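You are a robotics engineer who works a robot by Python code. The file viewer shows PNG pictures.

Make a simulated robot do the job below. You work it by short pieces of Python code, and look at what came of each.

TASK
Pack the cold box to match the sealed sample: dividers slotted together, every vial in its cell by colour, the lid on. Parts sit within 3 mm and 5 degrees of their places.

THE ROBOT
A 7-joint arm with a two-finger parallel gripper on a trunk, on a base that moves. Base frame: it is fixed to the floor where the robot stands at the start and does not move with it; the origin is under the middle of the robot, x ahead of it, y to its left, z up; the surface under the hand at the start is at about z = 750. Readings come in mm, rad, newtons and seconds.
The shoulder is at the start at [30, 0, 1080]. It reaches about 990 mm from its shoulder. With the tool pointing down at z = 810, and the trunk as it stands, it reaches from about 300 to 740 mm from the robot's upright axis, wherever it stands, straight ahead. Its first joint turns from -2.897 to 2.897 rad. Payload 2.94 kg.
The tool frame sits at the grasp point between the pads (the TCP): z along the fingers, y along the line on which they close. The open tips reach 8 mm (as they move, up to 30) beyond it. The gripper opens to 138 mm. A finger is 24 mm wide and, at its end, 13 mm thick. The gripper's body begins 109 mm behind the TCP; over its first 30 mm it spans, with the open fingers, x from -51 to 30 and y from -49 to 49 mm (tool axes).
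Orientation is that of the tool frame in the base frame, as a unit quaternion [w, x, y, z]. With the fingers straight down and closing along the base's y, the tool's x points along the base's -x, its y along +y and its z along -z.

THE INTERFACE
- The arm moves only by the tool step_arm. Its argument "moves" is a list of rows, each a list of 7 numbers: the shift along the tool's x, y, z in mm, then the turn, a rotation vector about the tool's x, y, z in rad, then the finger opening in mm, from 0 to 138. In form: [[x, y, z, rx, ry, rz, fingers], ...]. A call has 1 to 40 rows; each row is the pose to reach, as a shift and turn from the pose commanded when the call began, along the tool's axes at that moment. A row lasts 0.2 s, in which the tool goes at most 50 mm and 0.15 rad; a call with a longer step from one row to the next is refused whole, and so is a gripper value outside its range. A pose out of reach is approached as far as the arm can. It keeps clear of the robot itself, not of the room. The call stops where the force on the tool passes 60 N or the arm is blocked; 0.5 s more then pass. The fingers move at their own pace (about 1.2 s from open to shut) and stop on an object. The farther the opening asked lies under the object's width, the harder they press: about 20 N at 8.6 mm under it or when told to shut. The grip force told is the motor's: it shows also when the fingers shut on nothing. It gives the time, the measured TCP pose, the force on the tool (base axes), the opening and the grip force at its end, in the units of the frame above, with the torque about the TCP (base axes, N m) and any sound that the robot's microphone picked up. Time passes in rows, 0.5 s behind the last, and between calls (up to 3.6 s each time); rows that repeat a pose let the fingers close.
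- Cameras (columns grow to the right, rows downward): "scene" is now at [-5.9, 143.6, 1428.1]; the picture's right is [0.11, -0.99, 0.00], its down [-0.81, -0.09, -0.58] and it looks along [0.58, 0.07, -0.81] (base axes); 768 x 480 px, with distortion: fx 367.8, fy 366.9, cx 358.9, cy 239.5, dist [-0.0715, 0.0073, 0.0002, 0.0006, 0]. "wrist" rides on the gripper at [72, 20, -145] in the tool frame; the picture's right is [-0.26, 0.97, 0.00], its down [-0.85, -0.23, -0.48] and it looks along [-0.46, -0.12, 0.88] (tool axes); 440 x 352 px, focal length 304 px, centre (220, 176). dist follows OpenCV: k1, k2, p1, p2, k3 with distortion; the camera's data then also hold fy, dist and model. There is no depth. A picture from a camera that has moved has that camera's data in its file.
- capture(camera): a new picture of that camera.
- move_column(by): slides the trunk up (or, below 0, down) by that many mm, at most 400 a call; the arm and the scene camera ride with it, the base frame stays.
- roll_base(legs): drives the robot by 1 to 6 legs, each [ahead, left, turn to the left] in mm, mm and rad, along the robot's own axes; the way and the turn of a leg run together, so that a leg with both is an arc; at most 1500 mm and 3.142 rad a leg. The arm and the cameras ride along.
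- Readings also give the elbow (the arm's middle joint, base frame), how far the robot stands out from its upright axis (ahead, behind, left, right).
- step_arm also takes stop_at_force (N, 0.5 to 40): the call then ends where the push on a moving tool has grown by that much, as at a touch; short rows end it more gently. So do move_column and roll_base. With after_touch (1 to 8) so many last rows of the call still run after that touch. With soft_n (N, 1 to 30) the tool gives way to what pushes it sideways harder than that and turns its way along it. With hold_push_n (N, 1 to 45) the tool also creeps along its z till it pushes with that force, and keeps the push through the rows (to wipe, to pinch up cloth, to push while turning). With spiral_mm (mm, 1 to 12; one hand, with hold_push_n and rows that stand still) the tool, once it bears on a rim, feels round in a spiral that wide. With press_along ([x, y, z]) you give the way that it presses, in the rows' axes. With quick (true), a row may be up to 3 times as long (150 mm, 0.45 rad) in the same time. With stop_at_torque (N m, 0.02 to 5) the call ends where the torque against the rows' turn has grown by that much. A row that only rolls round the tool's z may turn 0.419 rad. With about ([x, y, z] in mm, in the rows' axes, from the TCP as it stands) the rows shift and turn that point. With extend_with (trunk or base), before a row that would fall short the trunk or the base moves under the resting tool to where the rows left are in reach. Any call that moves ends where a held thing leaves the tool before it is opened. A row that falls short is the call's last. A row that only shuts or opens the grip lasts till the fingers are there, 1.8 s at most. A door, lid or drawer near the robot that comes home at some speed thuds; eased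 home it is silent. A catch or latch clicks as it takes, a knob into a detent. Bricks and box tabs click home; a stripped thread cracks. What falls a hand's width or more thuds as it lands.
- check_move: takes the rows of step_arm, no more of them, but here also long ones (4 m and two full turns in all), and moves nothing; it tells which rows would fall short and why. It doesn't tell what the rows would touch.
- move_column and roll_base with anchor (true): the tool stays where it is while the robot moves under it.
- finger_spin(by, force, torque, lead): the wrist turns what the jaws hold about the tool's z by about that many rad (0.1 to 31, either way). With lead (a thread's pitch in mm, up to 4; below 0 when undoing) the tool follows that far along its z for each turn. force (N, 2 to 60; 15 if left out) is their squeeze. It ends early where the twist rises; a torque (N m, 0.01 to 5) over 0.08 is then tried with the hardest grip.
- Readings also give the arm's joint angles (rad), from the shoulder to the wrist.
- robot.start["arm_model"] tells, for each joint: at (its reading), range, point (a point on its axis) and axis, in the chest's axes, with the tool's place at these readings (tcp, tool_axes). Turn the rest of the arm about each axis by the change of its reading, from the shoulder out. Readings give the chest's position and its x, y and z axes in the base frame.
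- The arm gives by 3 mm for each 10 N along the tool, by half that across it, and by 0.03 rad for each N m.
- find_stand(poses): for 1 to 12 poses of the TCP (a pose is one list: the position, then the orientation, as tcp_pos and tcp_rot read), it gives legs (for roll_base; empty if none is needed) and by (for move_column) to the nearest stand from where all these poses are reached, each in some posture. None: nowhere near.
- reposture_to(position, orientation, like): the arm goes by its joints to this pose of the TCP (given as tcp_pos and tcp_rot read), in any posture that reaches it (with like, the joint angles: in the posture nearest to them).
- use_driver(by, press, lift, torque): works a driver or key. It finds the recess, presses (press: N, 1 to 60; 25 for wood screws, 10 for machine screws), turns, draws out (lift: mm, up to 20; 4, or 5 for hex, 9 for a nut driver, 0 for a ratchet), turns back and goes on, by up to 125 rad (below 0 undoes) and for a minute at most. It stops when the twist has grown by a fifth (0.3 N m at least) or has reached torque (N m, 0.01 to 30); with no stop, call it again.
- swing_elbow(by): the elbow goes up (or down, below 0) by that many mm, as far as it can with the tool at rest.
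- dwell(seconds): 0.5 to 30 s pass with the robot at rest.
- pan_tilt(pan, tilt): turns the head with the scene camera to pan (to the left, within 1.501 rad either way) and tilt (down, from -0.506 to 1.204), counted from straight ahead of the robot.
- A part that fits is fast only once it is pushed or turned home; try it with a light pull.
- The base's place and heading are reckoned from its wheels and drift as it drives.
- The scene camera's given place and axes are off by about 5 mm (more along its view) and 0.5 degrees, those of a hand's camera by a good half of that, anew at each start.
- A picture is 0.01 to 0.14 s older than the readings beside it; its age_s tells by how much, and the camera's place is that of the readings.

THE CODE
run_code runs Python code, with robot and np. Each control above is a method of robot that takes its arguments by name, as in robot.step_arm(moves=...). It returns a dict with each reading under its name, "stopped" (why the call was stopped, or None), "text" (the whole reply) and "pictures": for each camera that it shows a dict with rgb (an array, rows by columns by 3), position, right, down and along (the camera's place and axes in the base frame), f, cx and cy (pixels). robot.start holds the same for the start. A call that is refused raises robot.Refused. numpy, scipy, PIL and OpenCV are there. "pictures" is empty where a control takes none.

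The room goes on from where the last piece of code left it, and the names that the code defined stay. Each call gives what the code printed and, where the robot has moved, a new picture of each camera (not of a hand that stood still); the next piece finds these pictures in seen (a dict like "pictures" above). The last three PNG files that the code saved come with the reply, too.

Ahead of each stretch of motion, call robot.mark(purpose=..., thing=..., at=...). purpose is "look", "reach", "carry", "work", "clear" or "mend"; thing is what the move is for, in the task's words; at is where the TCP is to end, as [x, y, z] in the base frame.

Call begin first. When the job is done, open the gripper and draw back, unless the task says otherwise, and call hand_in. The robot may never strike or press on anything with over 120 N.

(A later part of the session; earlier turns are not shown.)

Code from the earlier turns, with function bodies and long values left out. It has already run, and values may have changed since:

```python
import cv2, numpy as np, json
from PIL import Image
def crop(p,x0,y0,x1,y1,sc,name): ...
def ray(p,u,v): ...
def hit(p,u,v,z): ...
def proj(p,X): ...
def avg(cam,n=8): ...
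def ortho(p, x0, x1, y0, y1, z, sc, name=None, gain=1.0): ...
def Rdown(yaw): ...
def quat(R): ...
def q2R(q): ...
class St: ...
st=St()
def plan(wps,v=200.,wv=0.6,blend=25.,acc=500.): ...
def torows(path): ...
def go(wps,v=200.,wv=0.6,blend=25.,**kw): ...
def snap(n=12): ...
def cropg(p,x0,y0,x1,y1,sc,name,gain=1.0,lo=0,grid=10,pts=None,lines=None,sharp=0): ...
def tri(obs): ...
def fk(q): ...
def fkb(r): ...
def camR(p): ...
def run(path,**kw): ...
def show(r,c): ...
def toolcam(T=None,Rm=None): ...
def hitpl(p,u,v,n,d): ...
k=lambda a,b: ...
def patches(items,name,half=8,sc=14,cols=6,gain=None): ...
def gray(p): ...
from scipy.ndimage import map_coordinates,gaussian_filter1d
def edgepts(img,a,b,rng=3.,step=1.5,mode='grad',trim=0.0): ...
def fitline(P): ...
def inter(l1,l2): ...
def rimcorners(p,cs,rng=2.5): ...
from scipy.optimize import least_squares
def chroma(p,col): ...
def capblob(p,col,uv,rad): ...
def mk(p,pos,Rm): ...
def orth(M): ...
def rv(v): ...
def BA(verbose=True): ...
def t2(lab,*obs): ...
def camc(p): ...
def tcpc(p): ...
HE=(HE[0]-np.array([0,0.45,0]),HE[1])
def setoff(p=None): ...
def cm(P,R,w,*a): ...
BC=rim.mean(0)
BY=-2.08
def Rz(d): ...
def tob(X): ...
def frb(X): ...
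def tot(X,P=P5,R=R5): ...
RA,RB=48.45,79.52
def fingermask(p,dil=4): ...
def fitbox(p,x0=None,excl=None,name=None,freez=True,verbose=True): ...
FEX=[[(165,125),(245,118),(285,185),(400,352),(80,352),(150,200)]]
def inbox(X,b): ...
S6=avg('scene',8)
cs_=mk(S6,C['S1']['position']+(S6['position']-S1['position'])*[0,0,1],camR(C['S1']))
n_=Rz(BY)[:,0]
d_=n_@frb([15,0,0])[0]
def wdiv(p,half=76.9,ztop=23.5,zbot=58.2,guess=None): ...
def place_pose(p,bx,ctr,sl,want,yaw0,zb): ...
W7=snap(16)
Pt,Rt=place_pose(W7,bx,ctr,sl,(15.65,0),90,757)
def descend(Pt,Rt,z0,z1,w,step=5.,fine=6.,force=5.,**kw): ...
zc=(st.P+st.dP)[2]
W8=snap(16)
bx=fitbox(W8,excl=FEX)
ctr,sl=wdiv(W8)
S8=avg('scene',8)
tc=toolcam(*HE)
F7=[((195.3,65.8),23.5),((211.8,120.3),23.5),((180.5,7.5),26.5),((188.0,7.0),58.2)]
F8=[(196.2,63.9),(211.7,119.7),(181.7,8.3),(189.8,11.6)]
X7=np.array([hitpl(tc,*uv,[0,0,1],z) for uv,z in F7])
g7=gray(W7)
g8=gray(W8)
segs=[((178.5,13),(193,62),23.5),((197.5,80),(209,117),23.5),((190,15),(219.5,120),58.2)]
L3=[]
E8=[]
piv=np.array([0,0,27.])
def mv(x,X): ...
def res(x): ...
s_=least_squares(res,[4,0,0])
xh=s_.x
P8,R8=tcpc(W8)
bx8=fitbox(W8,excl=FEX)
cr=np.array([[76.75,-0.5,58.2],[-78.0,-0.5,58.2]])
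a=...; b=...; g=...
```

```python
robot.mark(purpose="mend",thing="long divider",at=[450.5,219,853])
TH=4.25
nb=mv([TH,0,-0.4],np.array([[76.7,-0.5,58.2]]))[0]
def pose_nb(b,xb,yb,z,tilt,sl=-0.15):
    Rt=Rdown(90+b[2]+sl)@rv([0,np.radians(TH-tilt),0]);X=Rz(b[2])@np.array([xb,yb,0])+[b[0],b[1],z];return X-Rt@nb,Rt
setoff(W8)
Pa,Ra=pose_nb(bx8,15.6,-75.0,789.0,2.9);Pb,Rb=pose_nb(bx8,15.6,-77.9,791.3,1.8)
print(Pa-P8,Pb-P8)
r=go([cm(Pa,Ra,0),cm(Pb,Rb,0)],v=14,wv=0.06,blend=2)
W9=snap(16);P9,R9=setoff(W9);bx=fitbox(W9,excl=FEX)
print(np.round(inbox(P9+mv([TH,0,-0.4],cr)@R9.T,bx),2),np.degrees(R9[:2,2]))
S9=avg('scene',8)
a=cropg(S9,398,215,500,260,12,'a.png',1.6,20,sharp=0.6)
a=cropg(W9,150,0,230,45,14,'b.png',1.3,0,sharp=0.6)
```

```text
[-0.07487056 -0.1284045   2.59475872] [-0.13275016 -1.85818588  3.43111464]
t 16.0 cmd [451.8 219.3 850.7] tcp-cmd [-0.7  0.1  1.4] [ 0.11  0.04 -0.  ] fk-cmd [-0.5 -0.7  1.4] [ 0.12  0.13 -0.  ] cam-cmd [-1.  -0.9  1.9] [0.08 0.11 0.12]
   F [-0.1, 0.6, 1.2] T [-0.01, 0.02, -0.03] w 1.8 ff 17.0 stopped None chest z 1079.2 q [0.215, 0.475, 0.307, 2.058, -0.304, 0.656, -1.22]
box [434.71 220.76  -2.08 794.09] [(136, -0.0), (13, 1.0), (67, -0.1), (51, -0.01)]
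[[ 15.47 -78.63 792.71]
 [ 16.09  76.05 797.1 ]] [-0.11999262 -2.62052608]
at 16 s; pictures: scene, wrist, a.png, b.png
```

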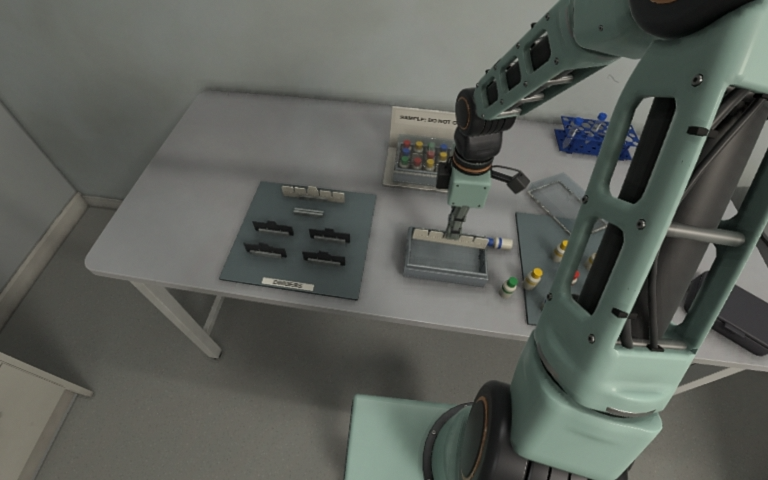

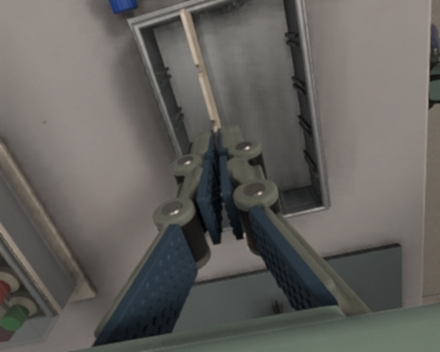

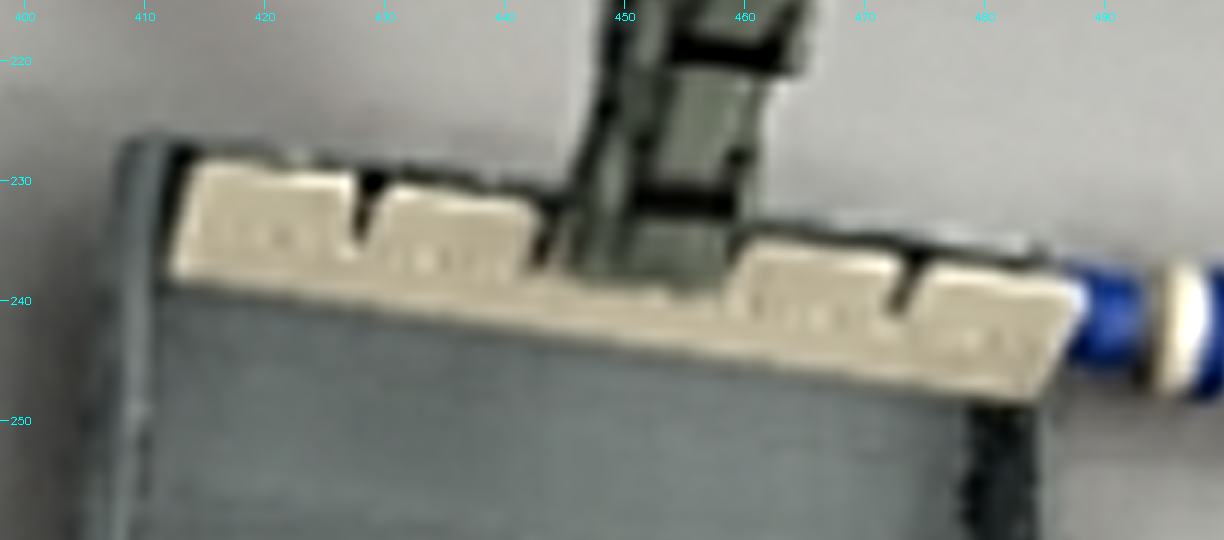

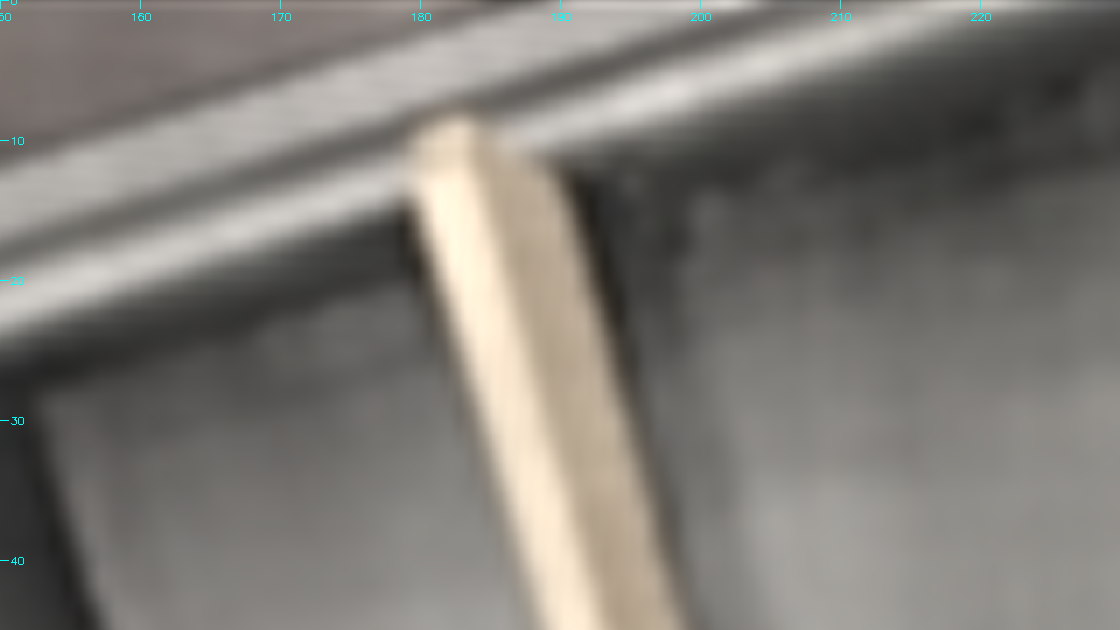

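```python
robot.mark(purpose="work",thing="long divider",at=[450.5,219,814])
path=[cm(*pose_nb(bx,15.55,y,z,t,sl=-0.05),0) for y,z,t in[(-78.4,791,1.2),(-78.2,789,0.7),(-77.9,786.5,0.2),(-77.6,783.5,0),(-77.5,779,0),(-77.5,774,0),(-77.5,769,0),(-77.5,764,0),(-77.5,761,0),(-77.5,759,0),(-77.5,757,0),(-77.5,755,0),(-77.5,753,0),(-77.5,751,0)]]
r=run(path,stop_at_force=5)
W10=snap(16);P10,R10=setoff(W10);bx=fitbox(W10,excl=FEX)
print(np.round(inbox(P10+mv([TH,0,-0.4],cr)@R10.T,bx),2),np.degrees(R10[:2,2]))
S10=avg('scene',8)
a=cropg(S10,398,215,500,290,12,'a.png',1.6,20,sharp=0.6)
_=cropg(W10,90,0,370,260,4.5,'b.png',1.4,0,grid=20)
```

```text
time_s: 17.4
tcp_pos: [449.4, 219.3, 849.2]
tcp_rot: [-0.023, -0.693, 0.72, -0.028]
ft_force: [0.1, 0.2, 0.3]
wrist_torque: [-0.02, 0.04, -0.02]
width: 1.8
finger_force: 16.6
joint angles: [0.178, 0.475, 0.286, 2.066, -0.337, 0.646, -1.18]
elbow: [223.7, 186.9, 1386.8]
joints allow a turn about the tool's z of: [5.411, -2.443]
trunk travel left (down, up): [-300.0, 154.0]
robot x, y, heading: [-0.8, 212.2, 0.001]
stands out: [500.0, 283.0, 283.0, 283.0]
chest position: [0.3, 210.1, 1079.1]
chest axes: [[1.0, 0.0041, -0.0001], [-0.0041, 1.0, -0.0001], [0.0001, 0.0001, 1.0]]
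head pan, tilt: [0.115, 0.951]
stopped in row 4: the force on the tool changed by as much as was asked; the commanded pose now lies on the row's line, as far along as the tool got
t 17.4 cmd [451.  219.9 849.5] tcp-cmd [-1.6 -0.6 -0.3] [ 0.19 -0.38  0.08] fk-cmd [0. 0. 0.] [ 0.26 -0.3   0.2 ] cam-cmd [-2.2 -1.5  0.8] [ 0.13 -0.35  0.11]
   F [0.1, 0.2, 0.3] T [-0.02, 0.04, -0.02] w 1.8 ff 16.6 stopped stopped in row 4: the force on the tool changed by as much as was asked; the commanded pose now lies on the row's line, as far along as the tool got chest z 1079.1 q [0.178, 0.475, 0.286, 2.066, -0.337, 0.646, -1.18]
    stopped in row 4 the force on the tool changed by as much as was asked; the commanded pose now lies on the row's line, as far along as the tool got
box [435.04 220.44  -2.2  794.52] [(140, -0.01), (12, 1.0), (65, 0.01), (58, -0.01)]
[[ 15.18 -79.75 792.66]
 [ 15.04  75.   792.84]] [ 0.3030506  -4.19522931]
at 17 s; pictures: scene, wrist, a.png, b.png
```

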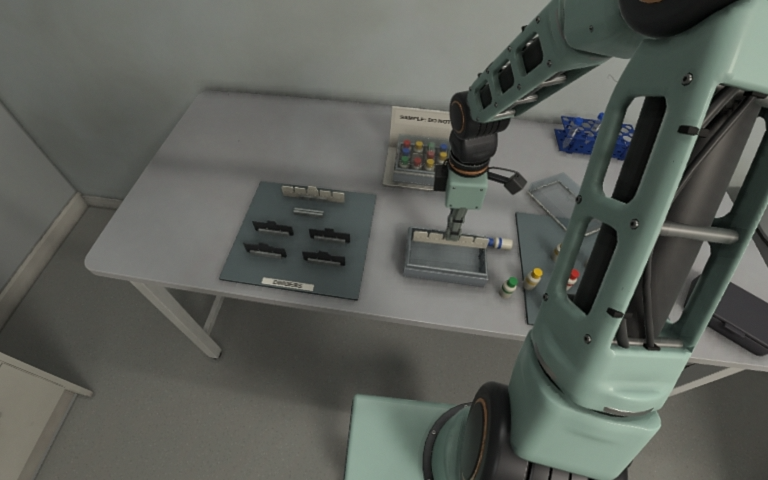

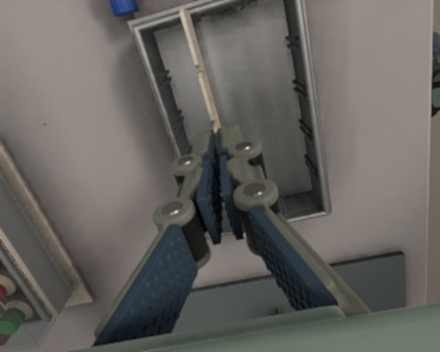

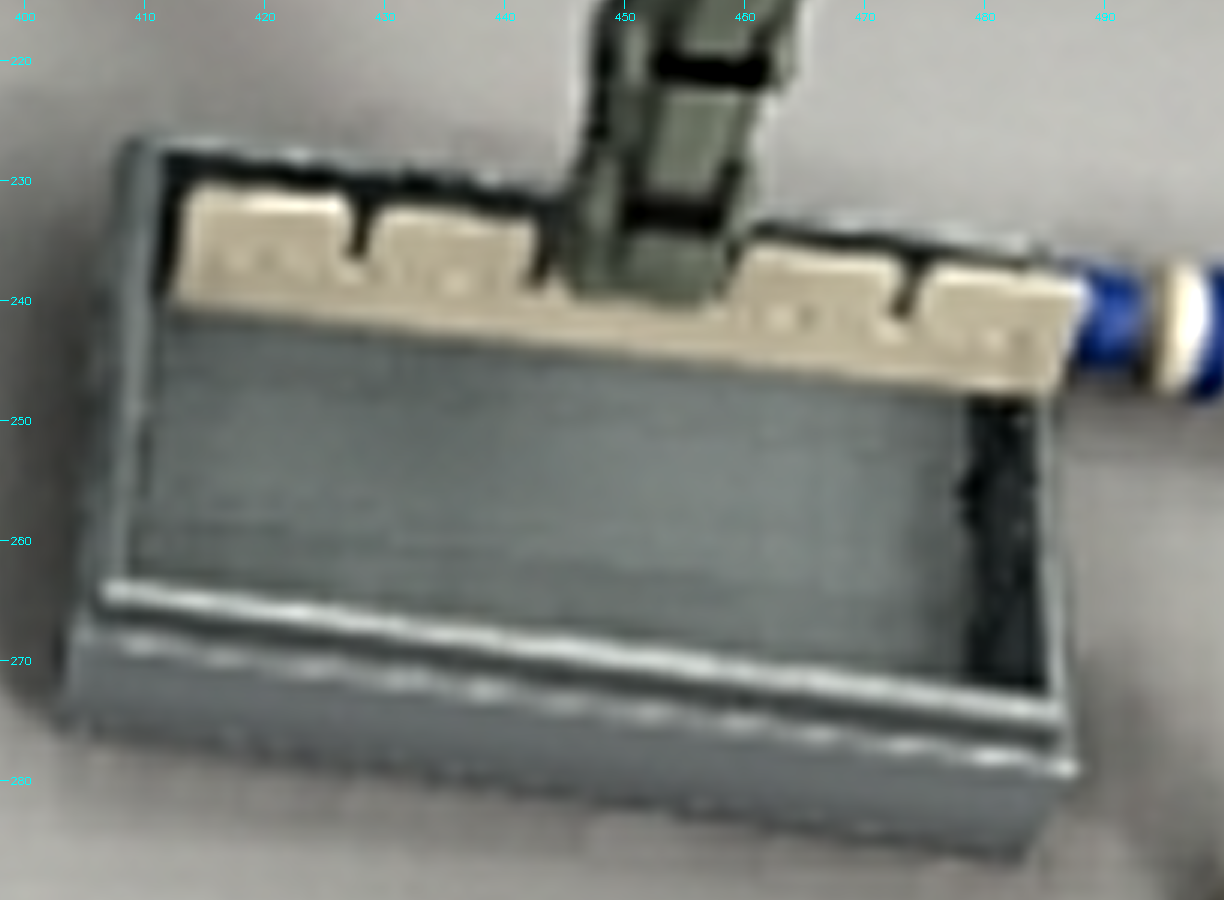

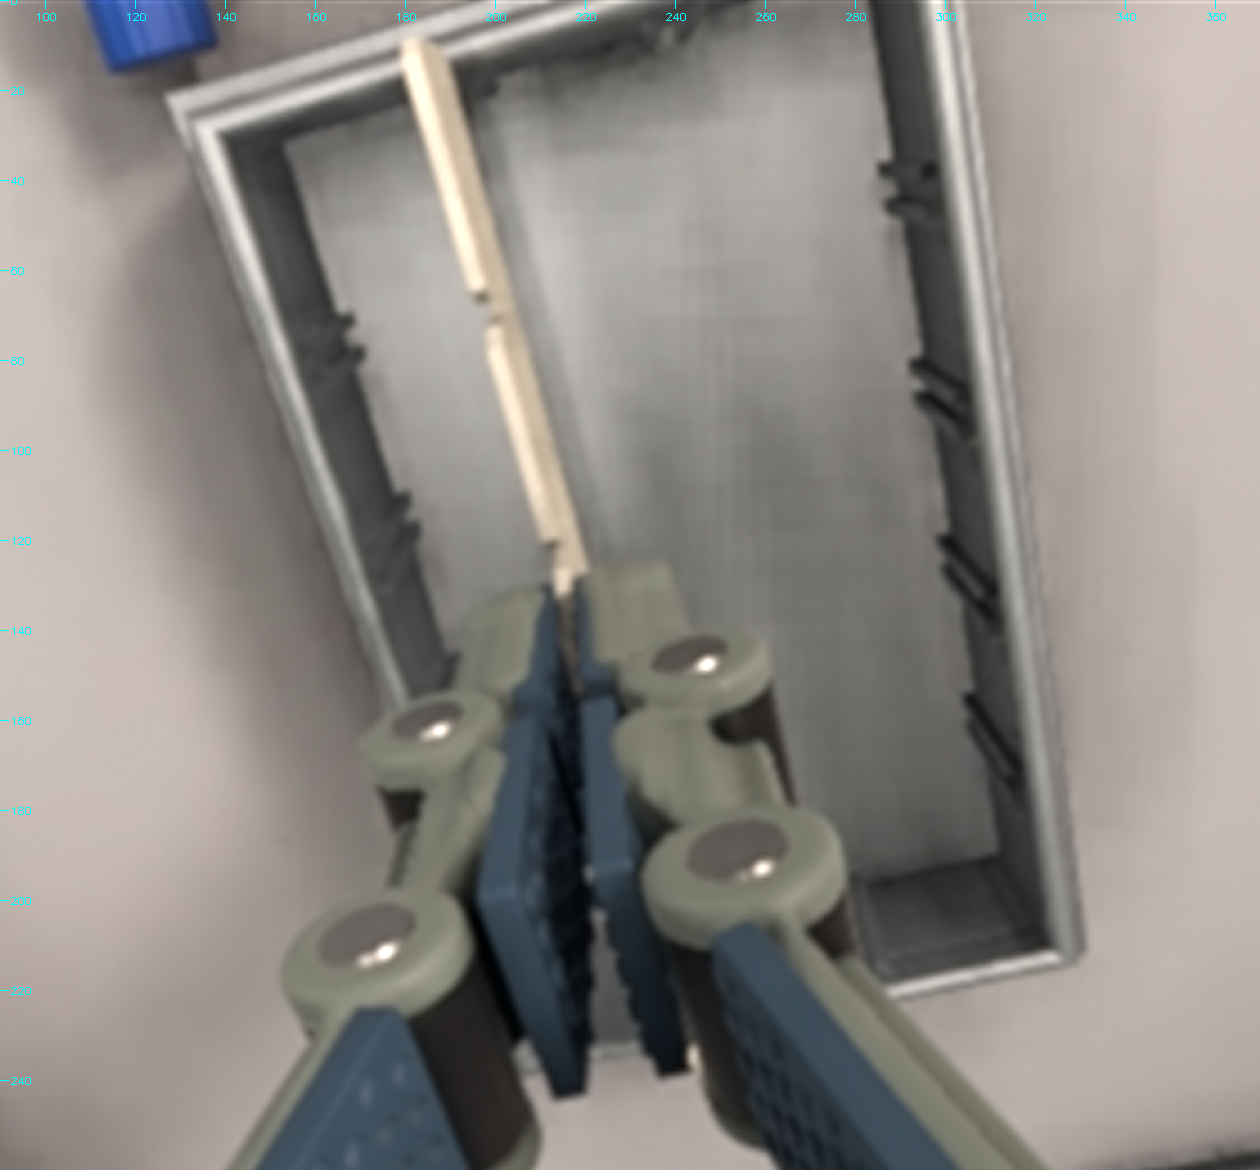

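```python
Image.fromarray(np.hstack([cropg(p,170,0,225,140,7,None,1.3,20,sharp=0.6) for p in (W7,W8,W9,W10)])).save('a.png')
Image.fromarray(np.vstack([cropg(p,398,220,500,256,9,None,1.6,20,sharp=0.6) for p in (S6,S8,S9,S10)])).save('b.png')
for p,a,b in ((S6,(413,237.5),(482,245.3)),(S8,(413,238.8),(478,250.3)),(S9,(414,238),(482,248.3)),(S10,(414,240.3),(482,247.5))):
    g=gray(p);E=edgepts(g,a,b,2,step=1);X=tob([hitpl(cs_,*e,n_,d_) for e in E]);pf=np.polyfit(X[:,1],X[:,2],1);print(np.round(np.degrees(pf[0]),2),np.round(np.polyval(pf,[-77,77]),1),p['position'],p['along'],p['age_s'])
```

```text
-0.88 [804.9 802.6] [  -6.8  353.7 1428.1] [ 0.576   0.069  -0.8145] 0.04
4.61 [784.9 797.3] [  -6.7  353.8 1428. ] [ 0.5759  0.069  -0.8146] 0.036
1.92 [793.6 798.8] [  -7.   353.6 1428.1] [ 0.5761  0.0691 -0.8144] 0.025
-1.89 [795.5 790.5] [  -6.7  353.8 1428. ] [ 0.5759  0.0689 -0.8146] 0.017
at 17 s; pictures: a.png, b.png
```

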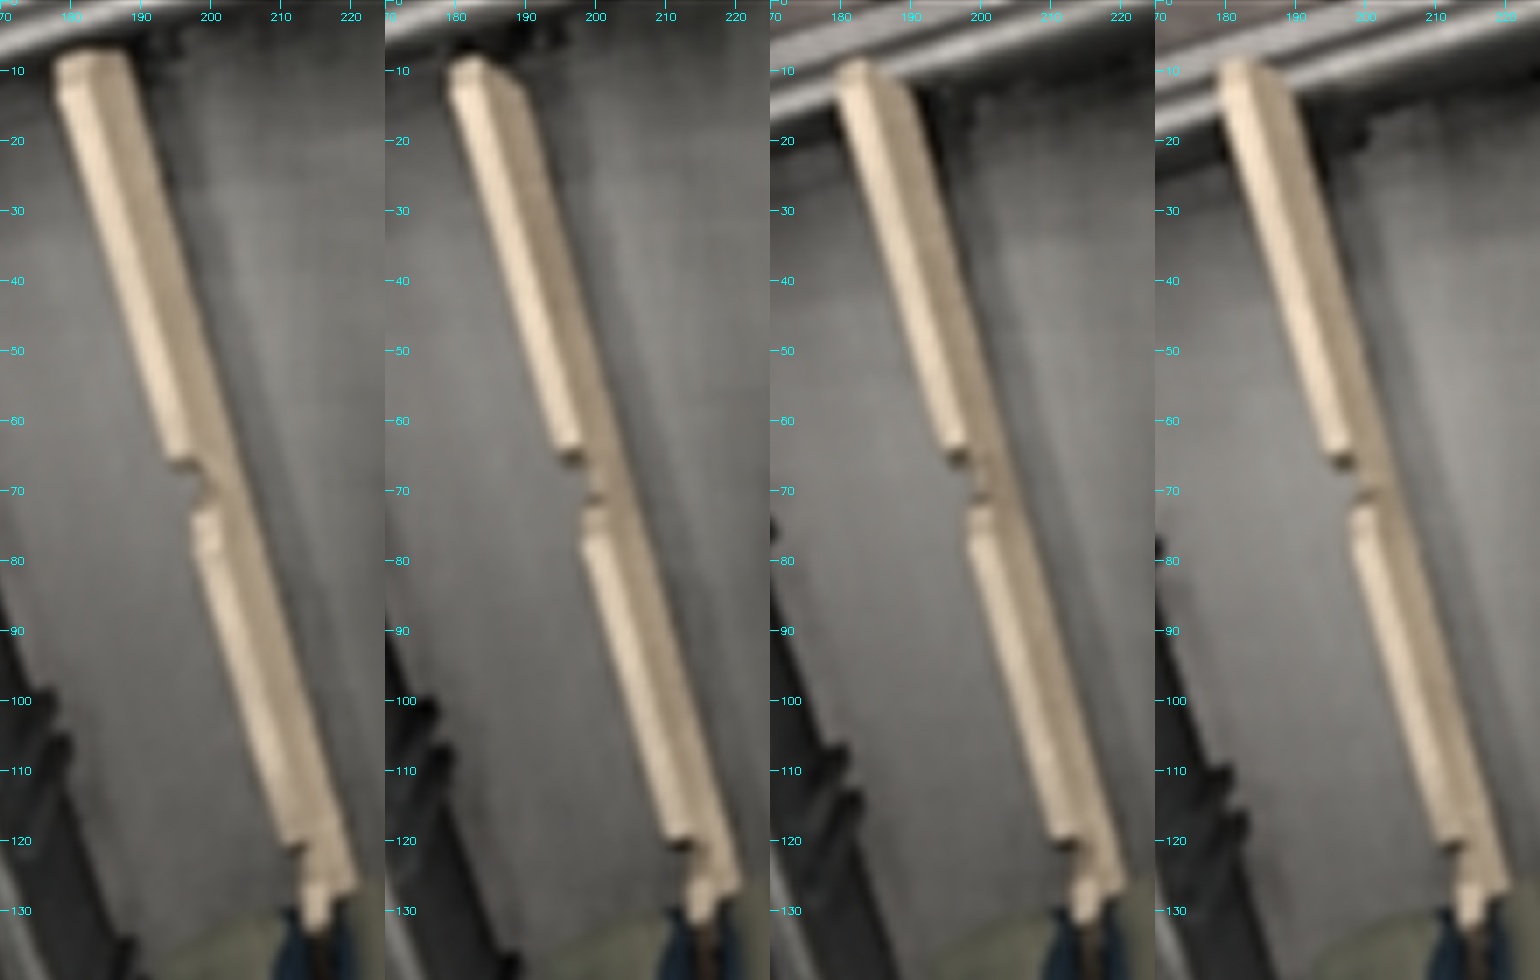

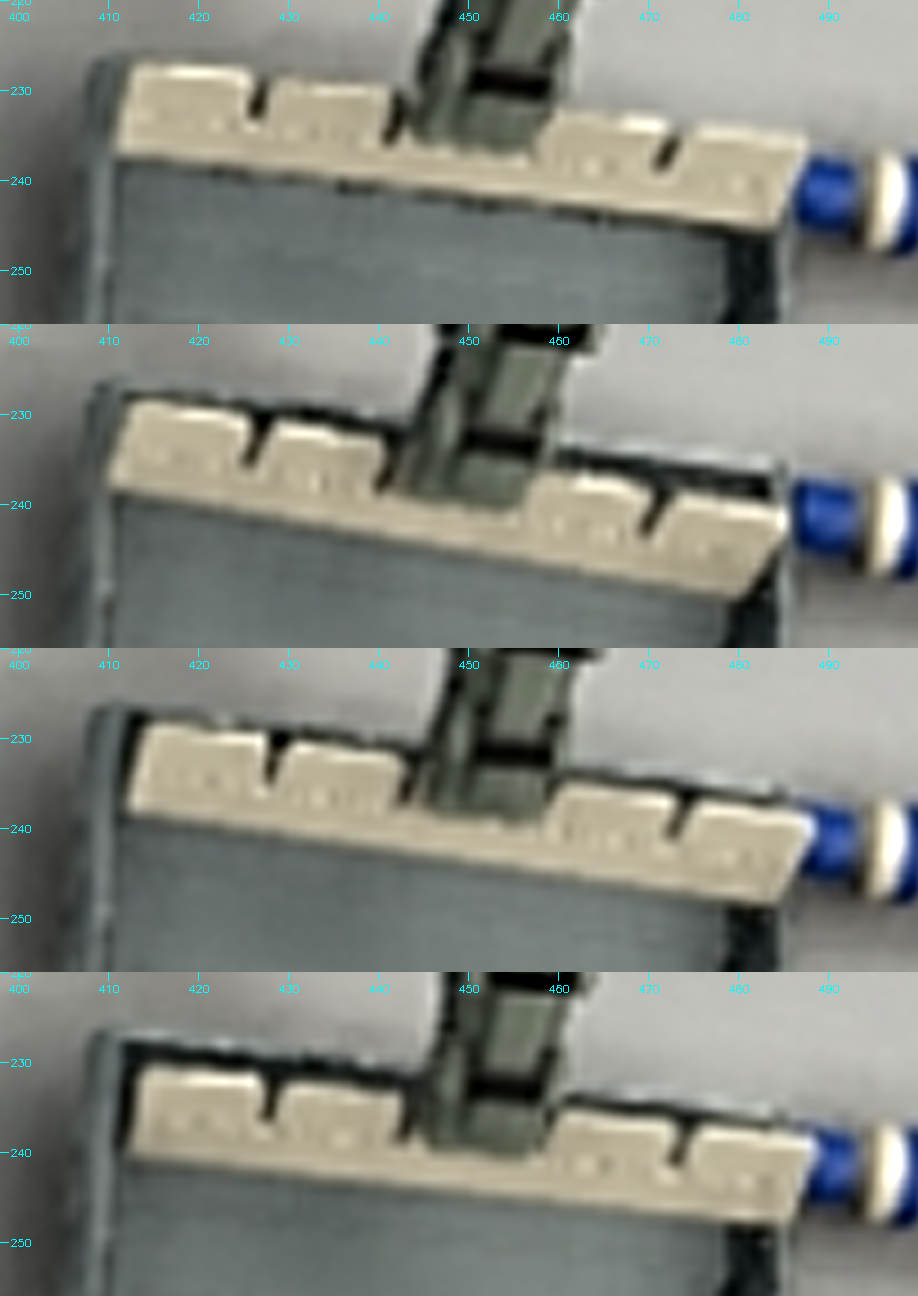

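```python
robot.mark(purpose="mend",thing="long divider",at=[450.5,221.5,850])
TH=2.3;nb=mv([TH,0,-0.4],np.array([[76.7,-0.5,58.2]]))[0]
print('nb pixel',proj(tc,nb),'now',np.round(inbox(P10+mv([TH,0,-0.4],cr)@R10.T,bx),2))
cur=inbox(P10+R10@nb,bx)[0];d=Rz(bx[2])@np.array([15.65-cur[0],-77.35-cur[1],0.8]);print(d)
r=run([(st.P+d*f+[0,0,0.8*(1-f)],st.R,0) for f in(0.4,0.8,1.0)])
W11=snap(16);P11,R11=setoff(W11);bx=fitbox(W11,excl=FEX)
print(np.round(inbox(P11+mv([TH,0,-0.4],cr)@R11.T,bx),2),np.degrees(R11[:2,2]))
S11=avg('scene',8)
a=cropg(S11,398,215,500,260,12,'a.png',1.6,20,sharp=0.6)
a=cropg(W11,150,0,230,45,14,'b.png',1.3,0,sharp=0.6)
```

```text
nb pixel [[186.96459178   9.58105977]] now [[ 15.16 -80.77 795.29]
 [ 15.06  73.9  790.2 ]]
[0.62105593 3.34533167 0.8       ]
t 18.4 cmd [451.6 223.2 850.3] tcp-cmd [ 1.2 -0.2 -0.9] [ 0.27 -0.3   0.08] fk-cmd [ 1.2 -1.3 -2. ] [ 0.27 -0.24  0.24] cam-cmd [-0.5 -1.6 -1.7] [ 0.25 -0.24  0.2 ]
   F [0.5, -0.3, 0.4] T [-0.02, 0.0, 0.03] w 1.8 ff 16.6 stopped None chest z 1079.2 q [0.173, 0.482, 0.286, 2.059, -0.339, 0.648, -1.175]
box [434.39 221.01  -2.15 793.92] [(138, -0.0), (15, 0.8), (70, -0.0), (42, 0.01)]
[[ 17.57 -77.61 793.52]
 [ 17.31  77.06 788.73]] [ 0.19780795 -4.07971605]
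at 18 s; pictures: scene, wrist, a.png, b.png
```

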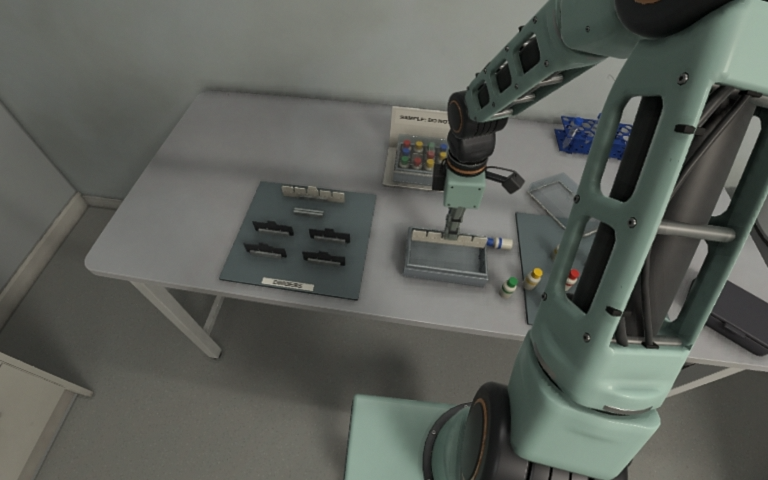

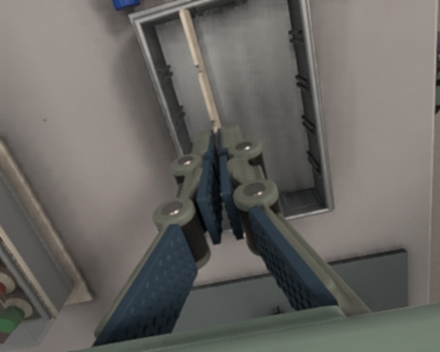

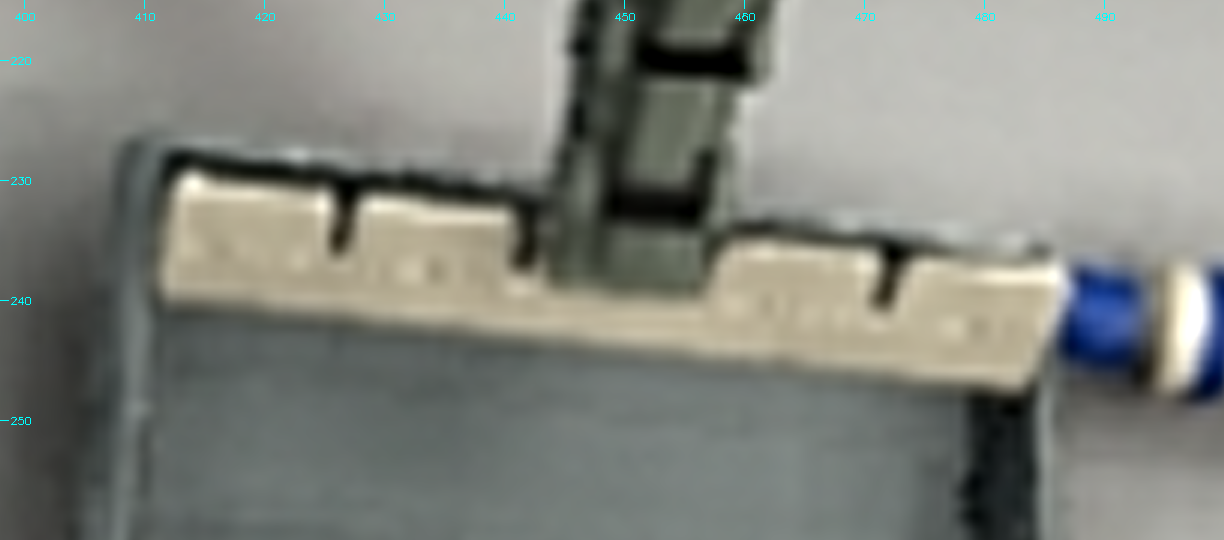

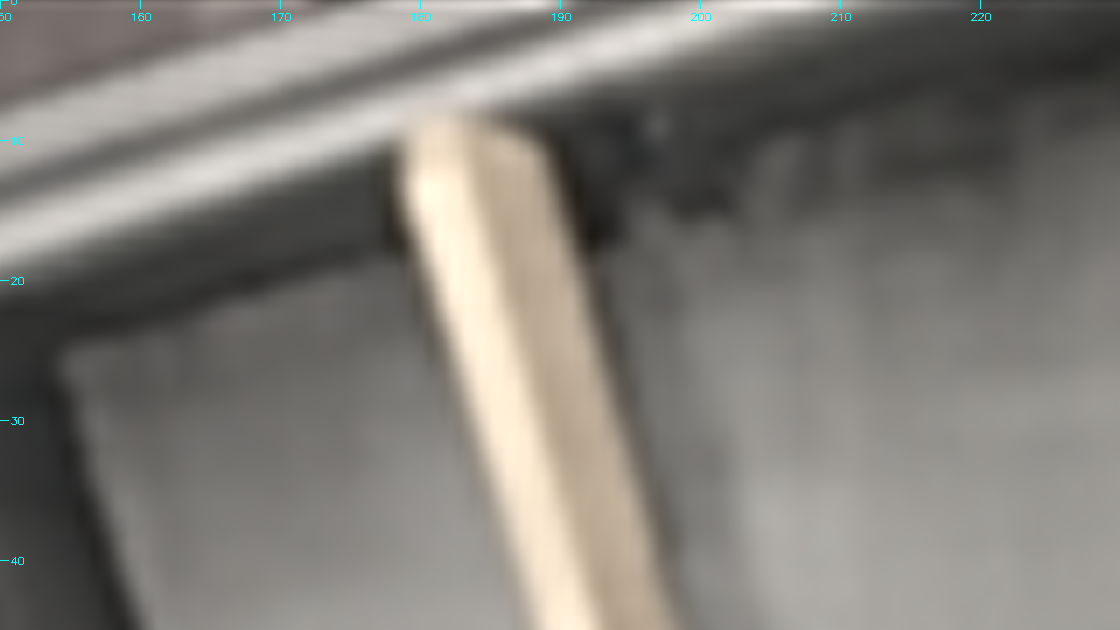

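```python
d=Rz(bx[2])@np.array([-2.0,0,-1.0])
r=run([(st.P+d*f,st.R,0) for f in(0.6,1.0)])
def chk(names=True):
    global bx
    W=snap(12);P,R=setoff(W);bx=fitbox(W,excl=FEX)
    print(np.round(inbox(P+mv([TH,0,-0.4],cr)@R.T,bx),2),np.degrees(R[:2,2]));return W
W12=chk()
a=cropg(W12,150,0,230,45,14,'b.png',1.6,0,sharp=0.6)
```

```text
t 19.1 cmd [449.6 223.3 849.3] tcp-cmd [ 1.1  0.7 -1.7] [0.28 0.02 0.06] fk-cmd [ 2.  -0.7 -1.5] [ 0.23 -0.02 -0.08] cam-cmd [ 0.3 -2.5 -0.2] [ 0.12 -0.01  0.11]
   F [0.7, -0.1, 0.9] T [0.03, -0.02, -0.07] w 1.8 ff 16.5 stopped None chest z 1079.2 q [0.169, 0.483, 0.284, 2.059, -0.337, 0.651, -1.169]
box [434.75 222.96  -2.13 795.16] [(140, -0.01), (4, -0.2), (65, -0.0), (14, -0.02)]
[[ 15.25 -80.93 793.98]
 [ 15.29  73.74 788.84]] [-0.03554634 -4.20272777]
at 19 s; pictures: scene, wrist, b.png
```

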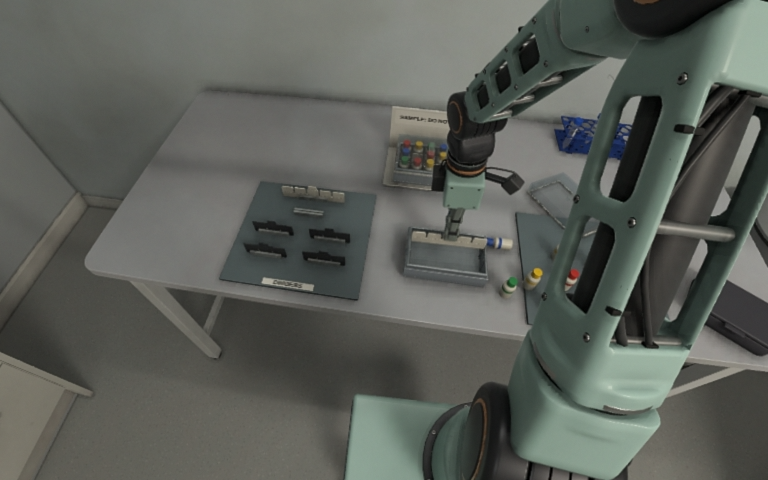

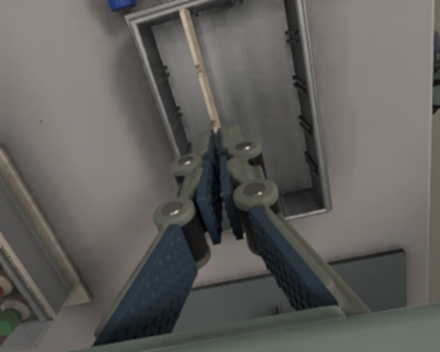

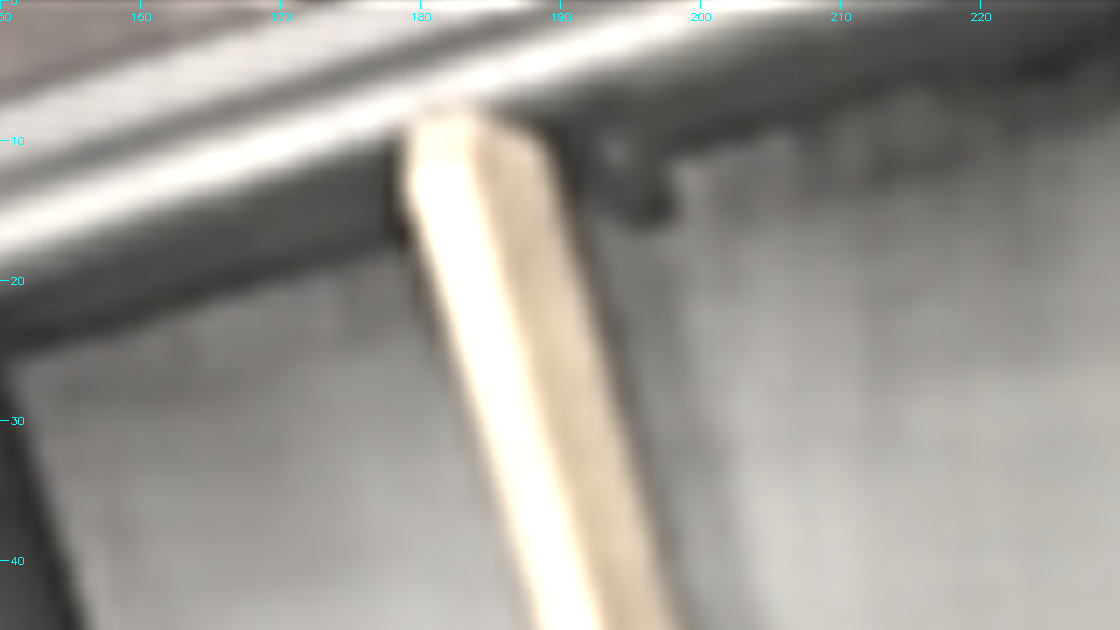

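```python
_fitbox0=fitbox
def fitbox(p,excl=None,name=None,freez=True,verbose=True):
    c=camc(p);g=gray(p);fm=fingermask(p)
    if excl is not None:
        m=np.zeros(g.shape,np.uint8)
        for poly in excl: cv2.fillPoly(m,[np.round(np.array(poly)).astype(np.int32)],1)
        fm|=m>0
    rid=cv2.GaussianBlur(g,(0,0),0.8)-cv2.GaussianBlur(g,(0,0),2.2);rid[fm]=0
    t=np.linspace(-.95,.95,50);Q=np.vstack([np.c_[np.full(50,s_*RA),t*RB,np.zeros(50)] for s_ in(-1,1)]+[np.c_[t*RA,np.full(50,s_*RB),np.zeros(50)] for s_ in(-1,1)])
    best=(-1e9,None)
    for dx in np.arange(-3,3.1,0.5):
        for dy in np.arange(-3,3.1,0.5):
            uv=proj(c,Q@Rz(BY).T+BC+[dx,dy,0]);v=map_coordinates(rid,[uv[:,1],uv[:,0]],order=1,cval=0).sum()
            if v>best[0]: best=(v,[BC[0]+dx,BC[1]+dy,BY,BC[2]])
    return _fitbox0(p,best[1],excl,name,freez,verbose,rngs=(2.0,1.8))
import inspect
def _fitbox0(p,x0=None,excl=None,name=None,freez=True,verbose=True,rngs=(3.5,2.2,1.8)):
    c=camc(p);g=gray(p);fm=fingermask(p)
    if excl is not None:
        m=np.zeros(g.shape,np.uint8)
        for poly in excl: cv2.fillPoly(m,[np.round(np.array(poly)).astype(np.int32)],1)
        fm|=m>0
    cor=np.array([[-RA,-RB],[-RA,RB],[RA,RB],[RA,-RB]]);x=np.array(x0,float)
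    def corners(x): return proj(c,np.c_[cor,np.zeros(4)]@Rz(x[2]).T+[x[0],x[1],x[3]])
    for rng in rngs:
        cs=corners(x);E=[]
        for i in range(4):
            e=edgepts(g,cs[i],cs[(i+1)%4],rng,mode='ridge',trim=4)
            e=e[(e[:,0]>2)&(e[:,0]<437)&(e[:,1]>1.5)&(e[:,1]<349)]
            e=e[~fm[np.round(e[:,1]).astype(int),np.round(e[:,0]).astype(int)]];E.append(e)
        def res(x):
            cs=corners(x);o=[]
            for i in range(4):
                t=cs[(i+1)%4]-cs[i];n=np.array([-t[1],t[0]])/np.linalg.norm(t);o.append((E[i]-cs[i])@n)
            return np.r_[np.concatenate(o),(x[3]-BC[2])*(0.3 if freez else 30)]
        s_=least_squares(res,x,loss='cauchy',f_scale=0.3);x=s_.x
    if verbose:
        i=0;out=[]
        for e in E: out.append((len(e),round(float(np.median(s_.fun[i:i+len(e)])),2) if len(e) else None));i+=len(e)
        print('box',np.round(x,2),out)
    if name:
        cs=corners(x);lo=np.maximum(cs.min(0)-15,0).astype(int);hi=np.minimum(cs.max(0)+15,[440,352]).astype(int)
        cropg(p,lo[0],lo[1],hi[0],hi[1],min(1300/(hi[0]-lo[0]),1100/(hi[1]-lo[1])),name,1.4,0,grid=20,pts=np.vstack(E))
    return x
BC=np.array([434.7,220.9,794.3]);BY=-2.13
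bx=fitbox(W12,excl=FEX);P,R=setoff(W12);cc=inbox(P+mv([TH,0,-0.4],cr)@R.T,bx);print(np.round(cc,2))
assert -78.2<cc[0,1]<-76.3 and abs(cc[0,0]-15.6)<1
robot.mark(purpose="work",thing="long divider",at=[450.5,221,813])
mid=mv([TH,0,-0.4],cr).mean(0);M0=st.P+st.R@mid
path=[]
for dz,t in[(2,0),(5,0),(8,0),(12,.4),(16,.9),(20,1.4),(24,1.9),(28,1.9),(31,1.9),(33,1.9),(35,1.9),(37,1.9),(39,1.9),(41,1.9)]:
    Rn=st.R@rv([0,-np.radians(t),0]);path.append((M0+[0.25,0,-dz]-Rn@mid,Rn,0))
r=run(path,stop_at_force=5)
W13=chk();S13=avg('scene',8)
a=cropg(S13,398,215,500,290,12,'a.png',1.6,20,sharp=0.6)
_=cropg(W13,90,0,370,260,4.5,'b.png',1.4,0,grid=20)
```

```text
box [434.6  219.43  -2.11 795.05] [(138, -0.0), (13, 1.13), (70, -0.09), (44, -0.0)]
[[ 15.24 -77.39 793.98]
 [ 15.33  77.27 788.84]]
time_s: 22.2
tcp_pos: [451.7, 221.1, 814.2]
tcp_rot: [-0.016, -0.692, 0.722, -0.016]
ft_force: [1.8, -0.3, 0.1]
wrist_torque: [0.0, -0.07, -0.04]
width: 1.8
finger_force: 16.4
joint angles: [0.176, 0.559, 0.269, 2.07, -0.354, 0.562, -1.168]
elbow: [249.8, 182.7, 1367.7]
joints allow a turn about the tool's z of: [5.411, -2.443]
trunk travel left (down, up): [-300.0, 154.0]
robot x, y, heading: [-0.8, 212.3, 0.001]
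stands out: [502.0, 283.0, 283.0, 283.0]
chest position: [0.3, 210.1, 1079.1]
chest axes: [[1.0, 0.0042, 0.0], [-0.0042, 1.0, 0.0], [0.0, 0.0, 1.0]]
head pan, tilt: [0.115, 0.951]
stopped in row 13: the force on the tool changed by as much as was asked; the commanded pose now lies on the row's line, as far along as the tool got
t 22.2 cmd [450.4 221.6 813. ] tcp-cmd [ 1.3 -0.5  1.2] [-0.16  0.06 -0.18] fk-cmd [0. 0. 0.] [-0.12  0.13 -0.12] cam-cmd [-1.2  0.8  1.4] [-0.16 -0.02 -0.15]
   F [1.8, -0.3, 0.1] T [0.0, -0.07, -0.04] w 1.8 ff 16.4 stopped stopped in row 13: the force on the tool changed by as much as was asked; the commanded pose now lies on the row's line, as far along as the tool got chest z 1079.1 q [0.176, 0.559, 0.269, 2.07, -0.354, 0.562, -1.168]
    stopped in row 13 the force on the tool changed by as much as was asked; the commanded pose now lies on the row's line, as far along as the tool got
box [433.97 221.58  -2.09 793.85] [(154, -0.0), (12, 0.51), (88, 0.01), (40, 0.01)]
[[ 15.15 -77.17 756.85]
 [ 15.99  77.58 756.08]] [ 0.02588298 -2.58805163]
at 22 s; pictures: scene, wrist, a.png, b.png
```

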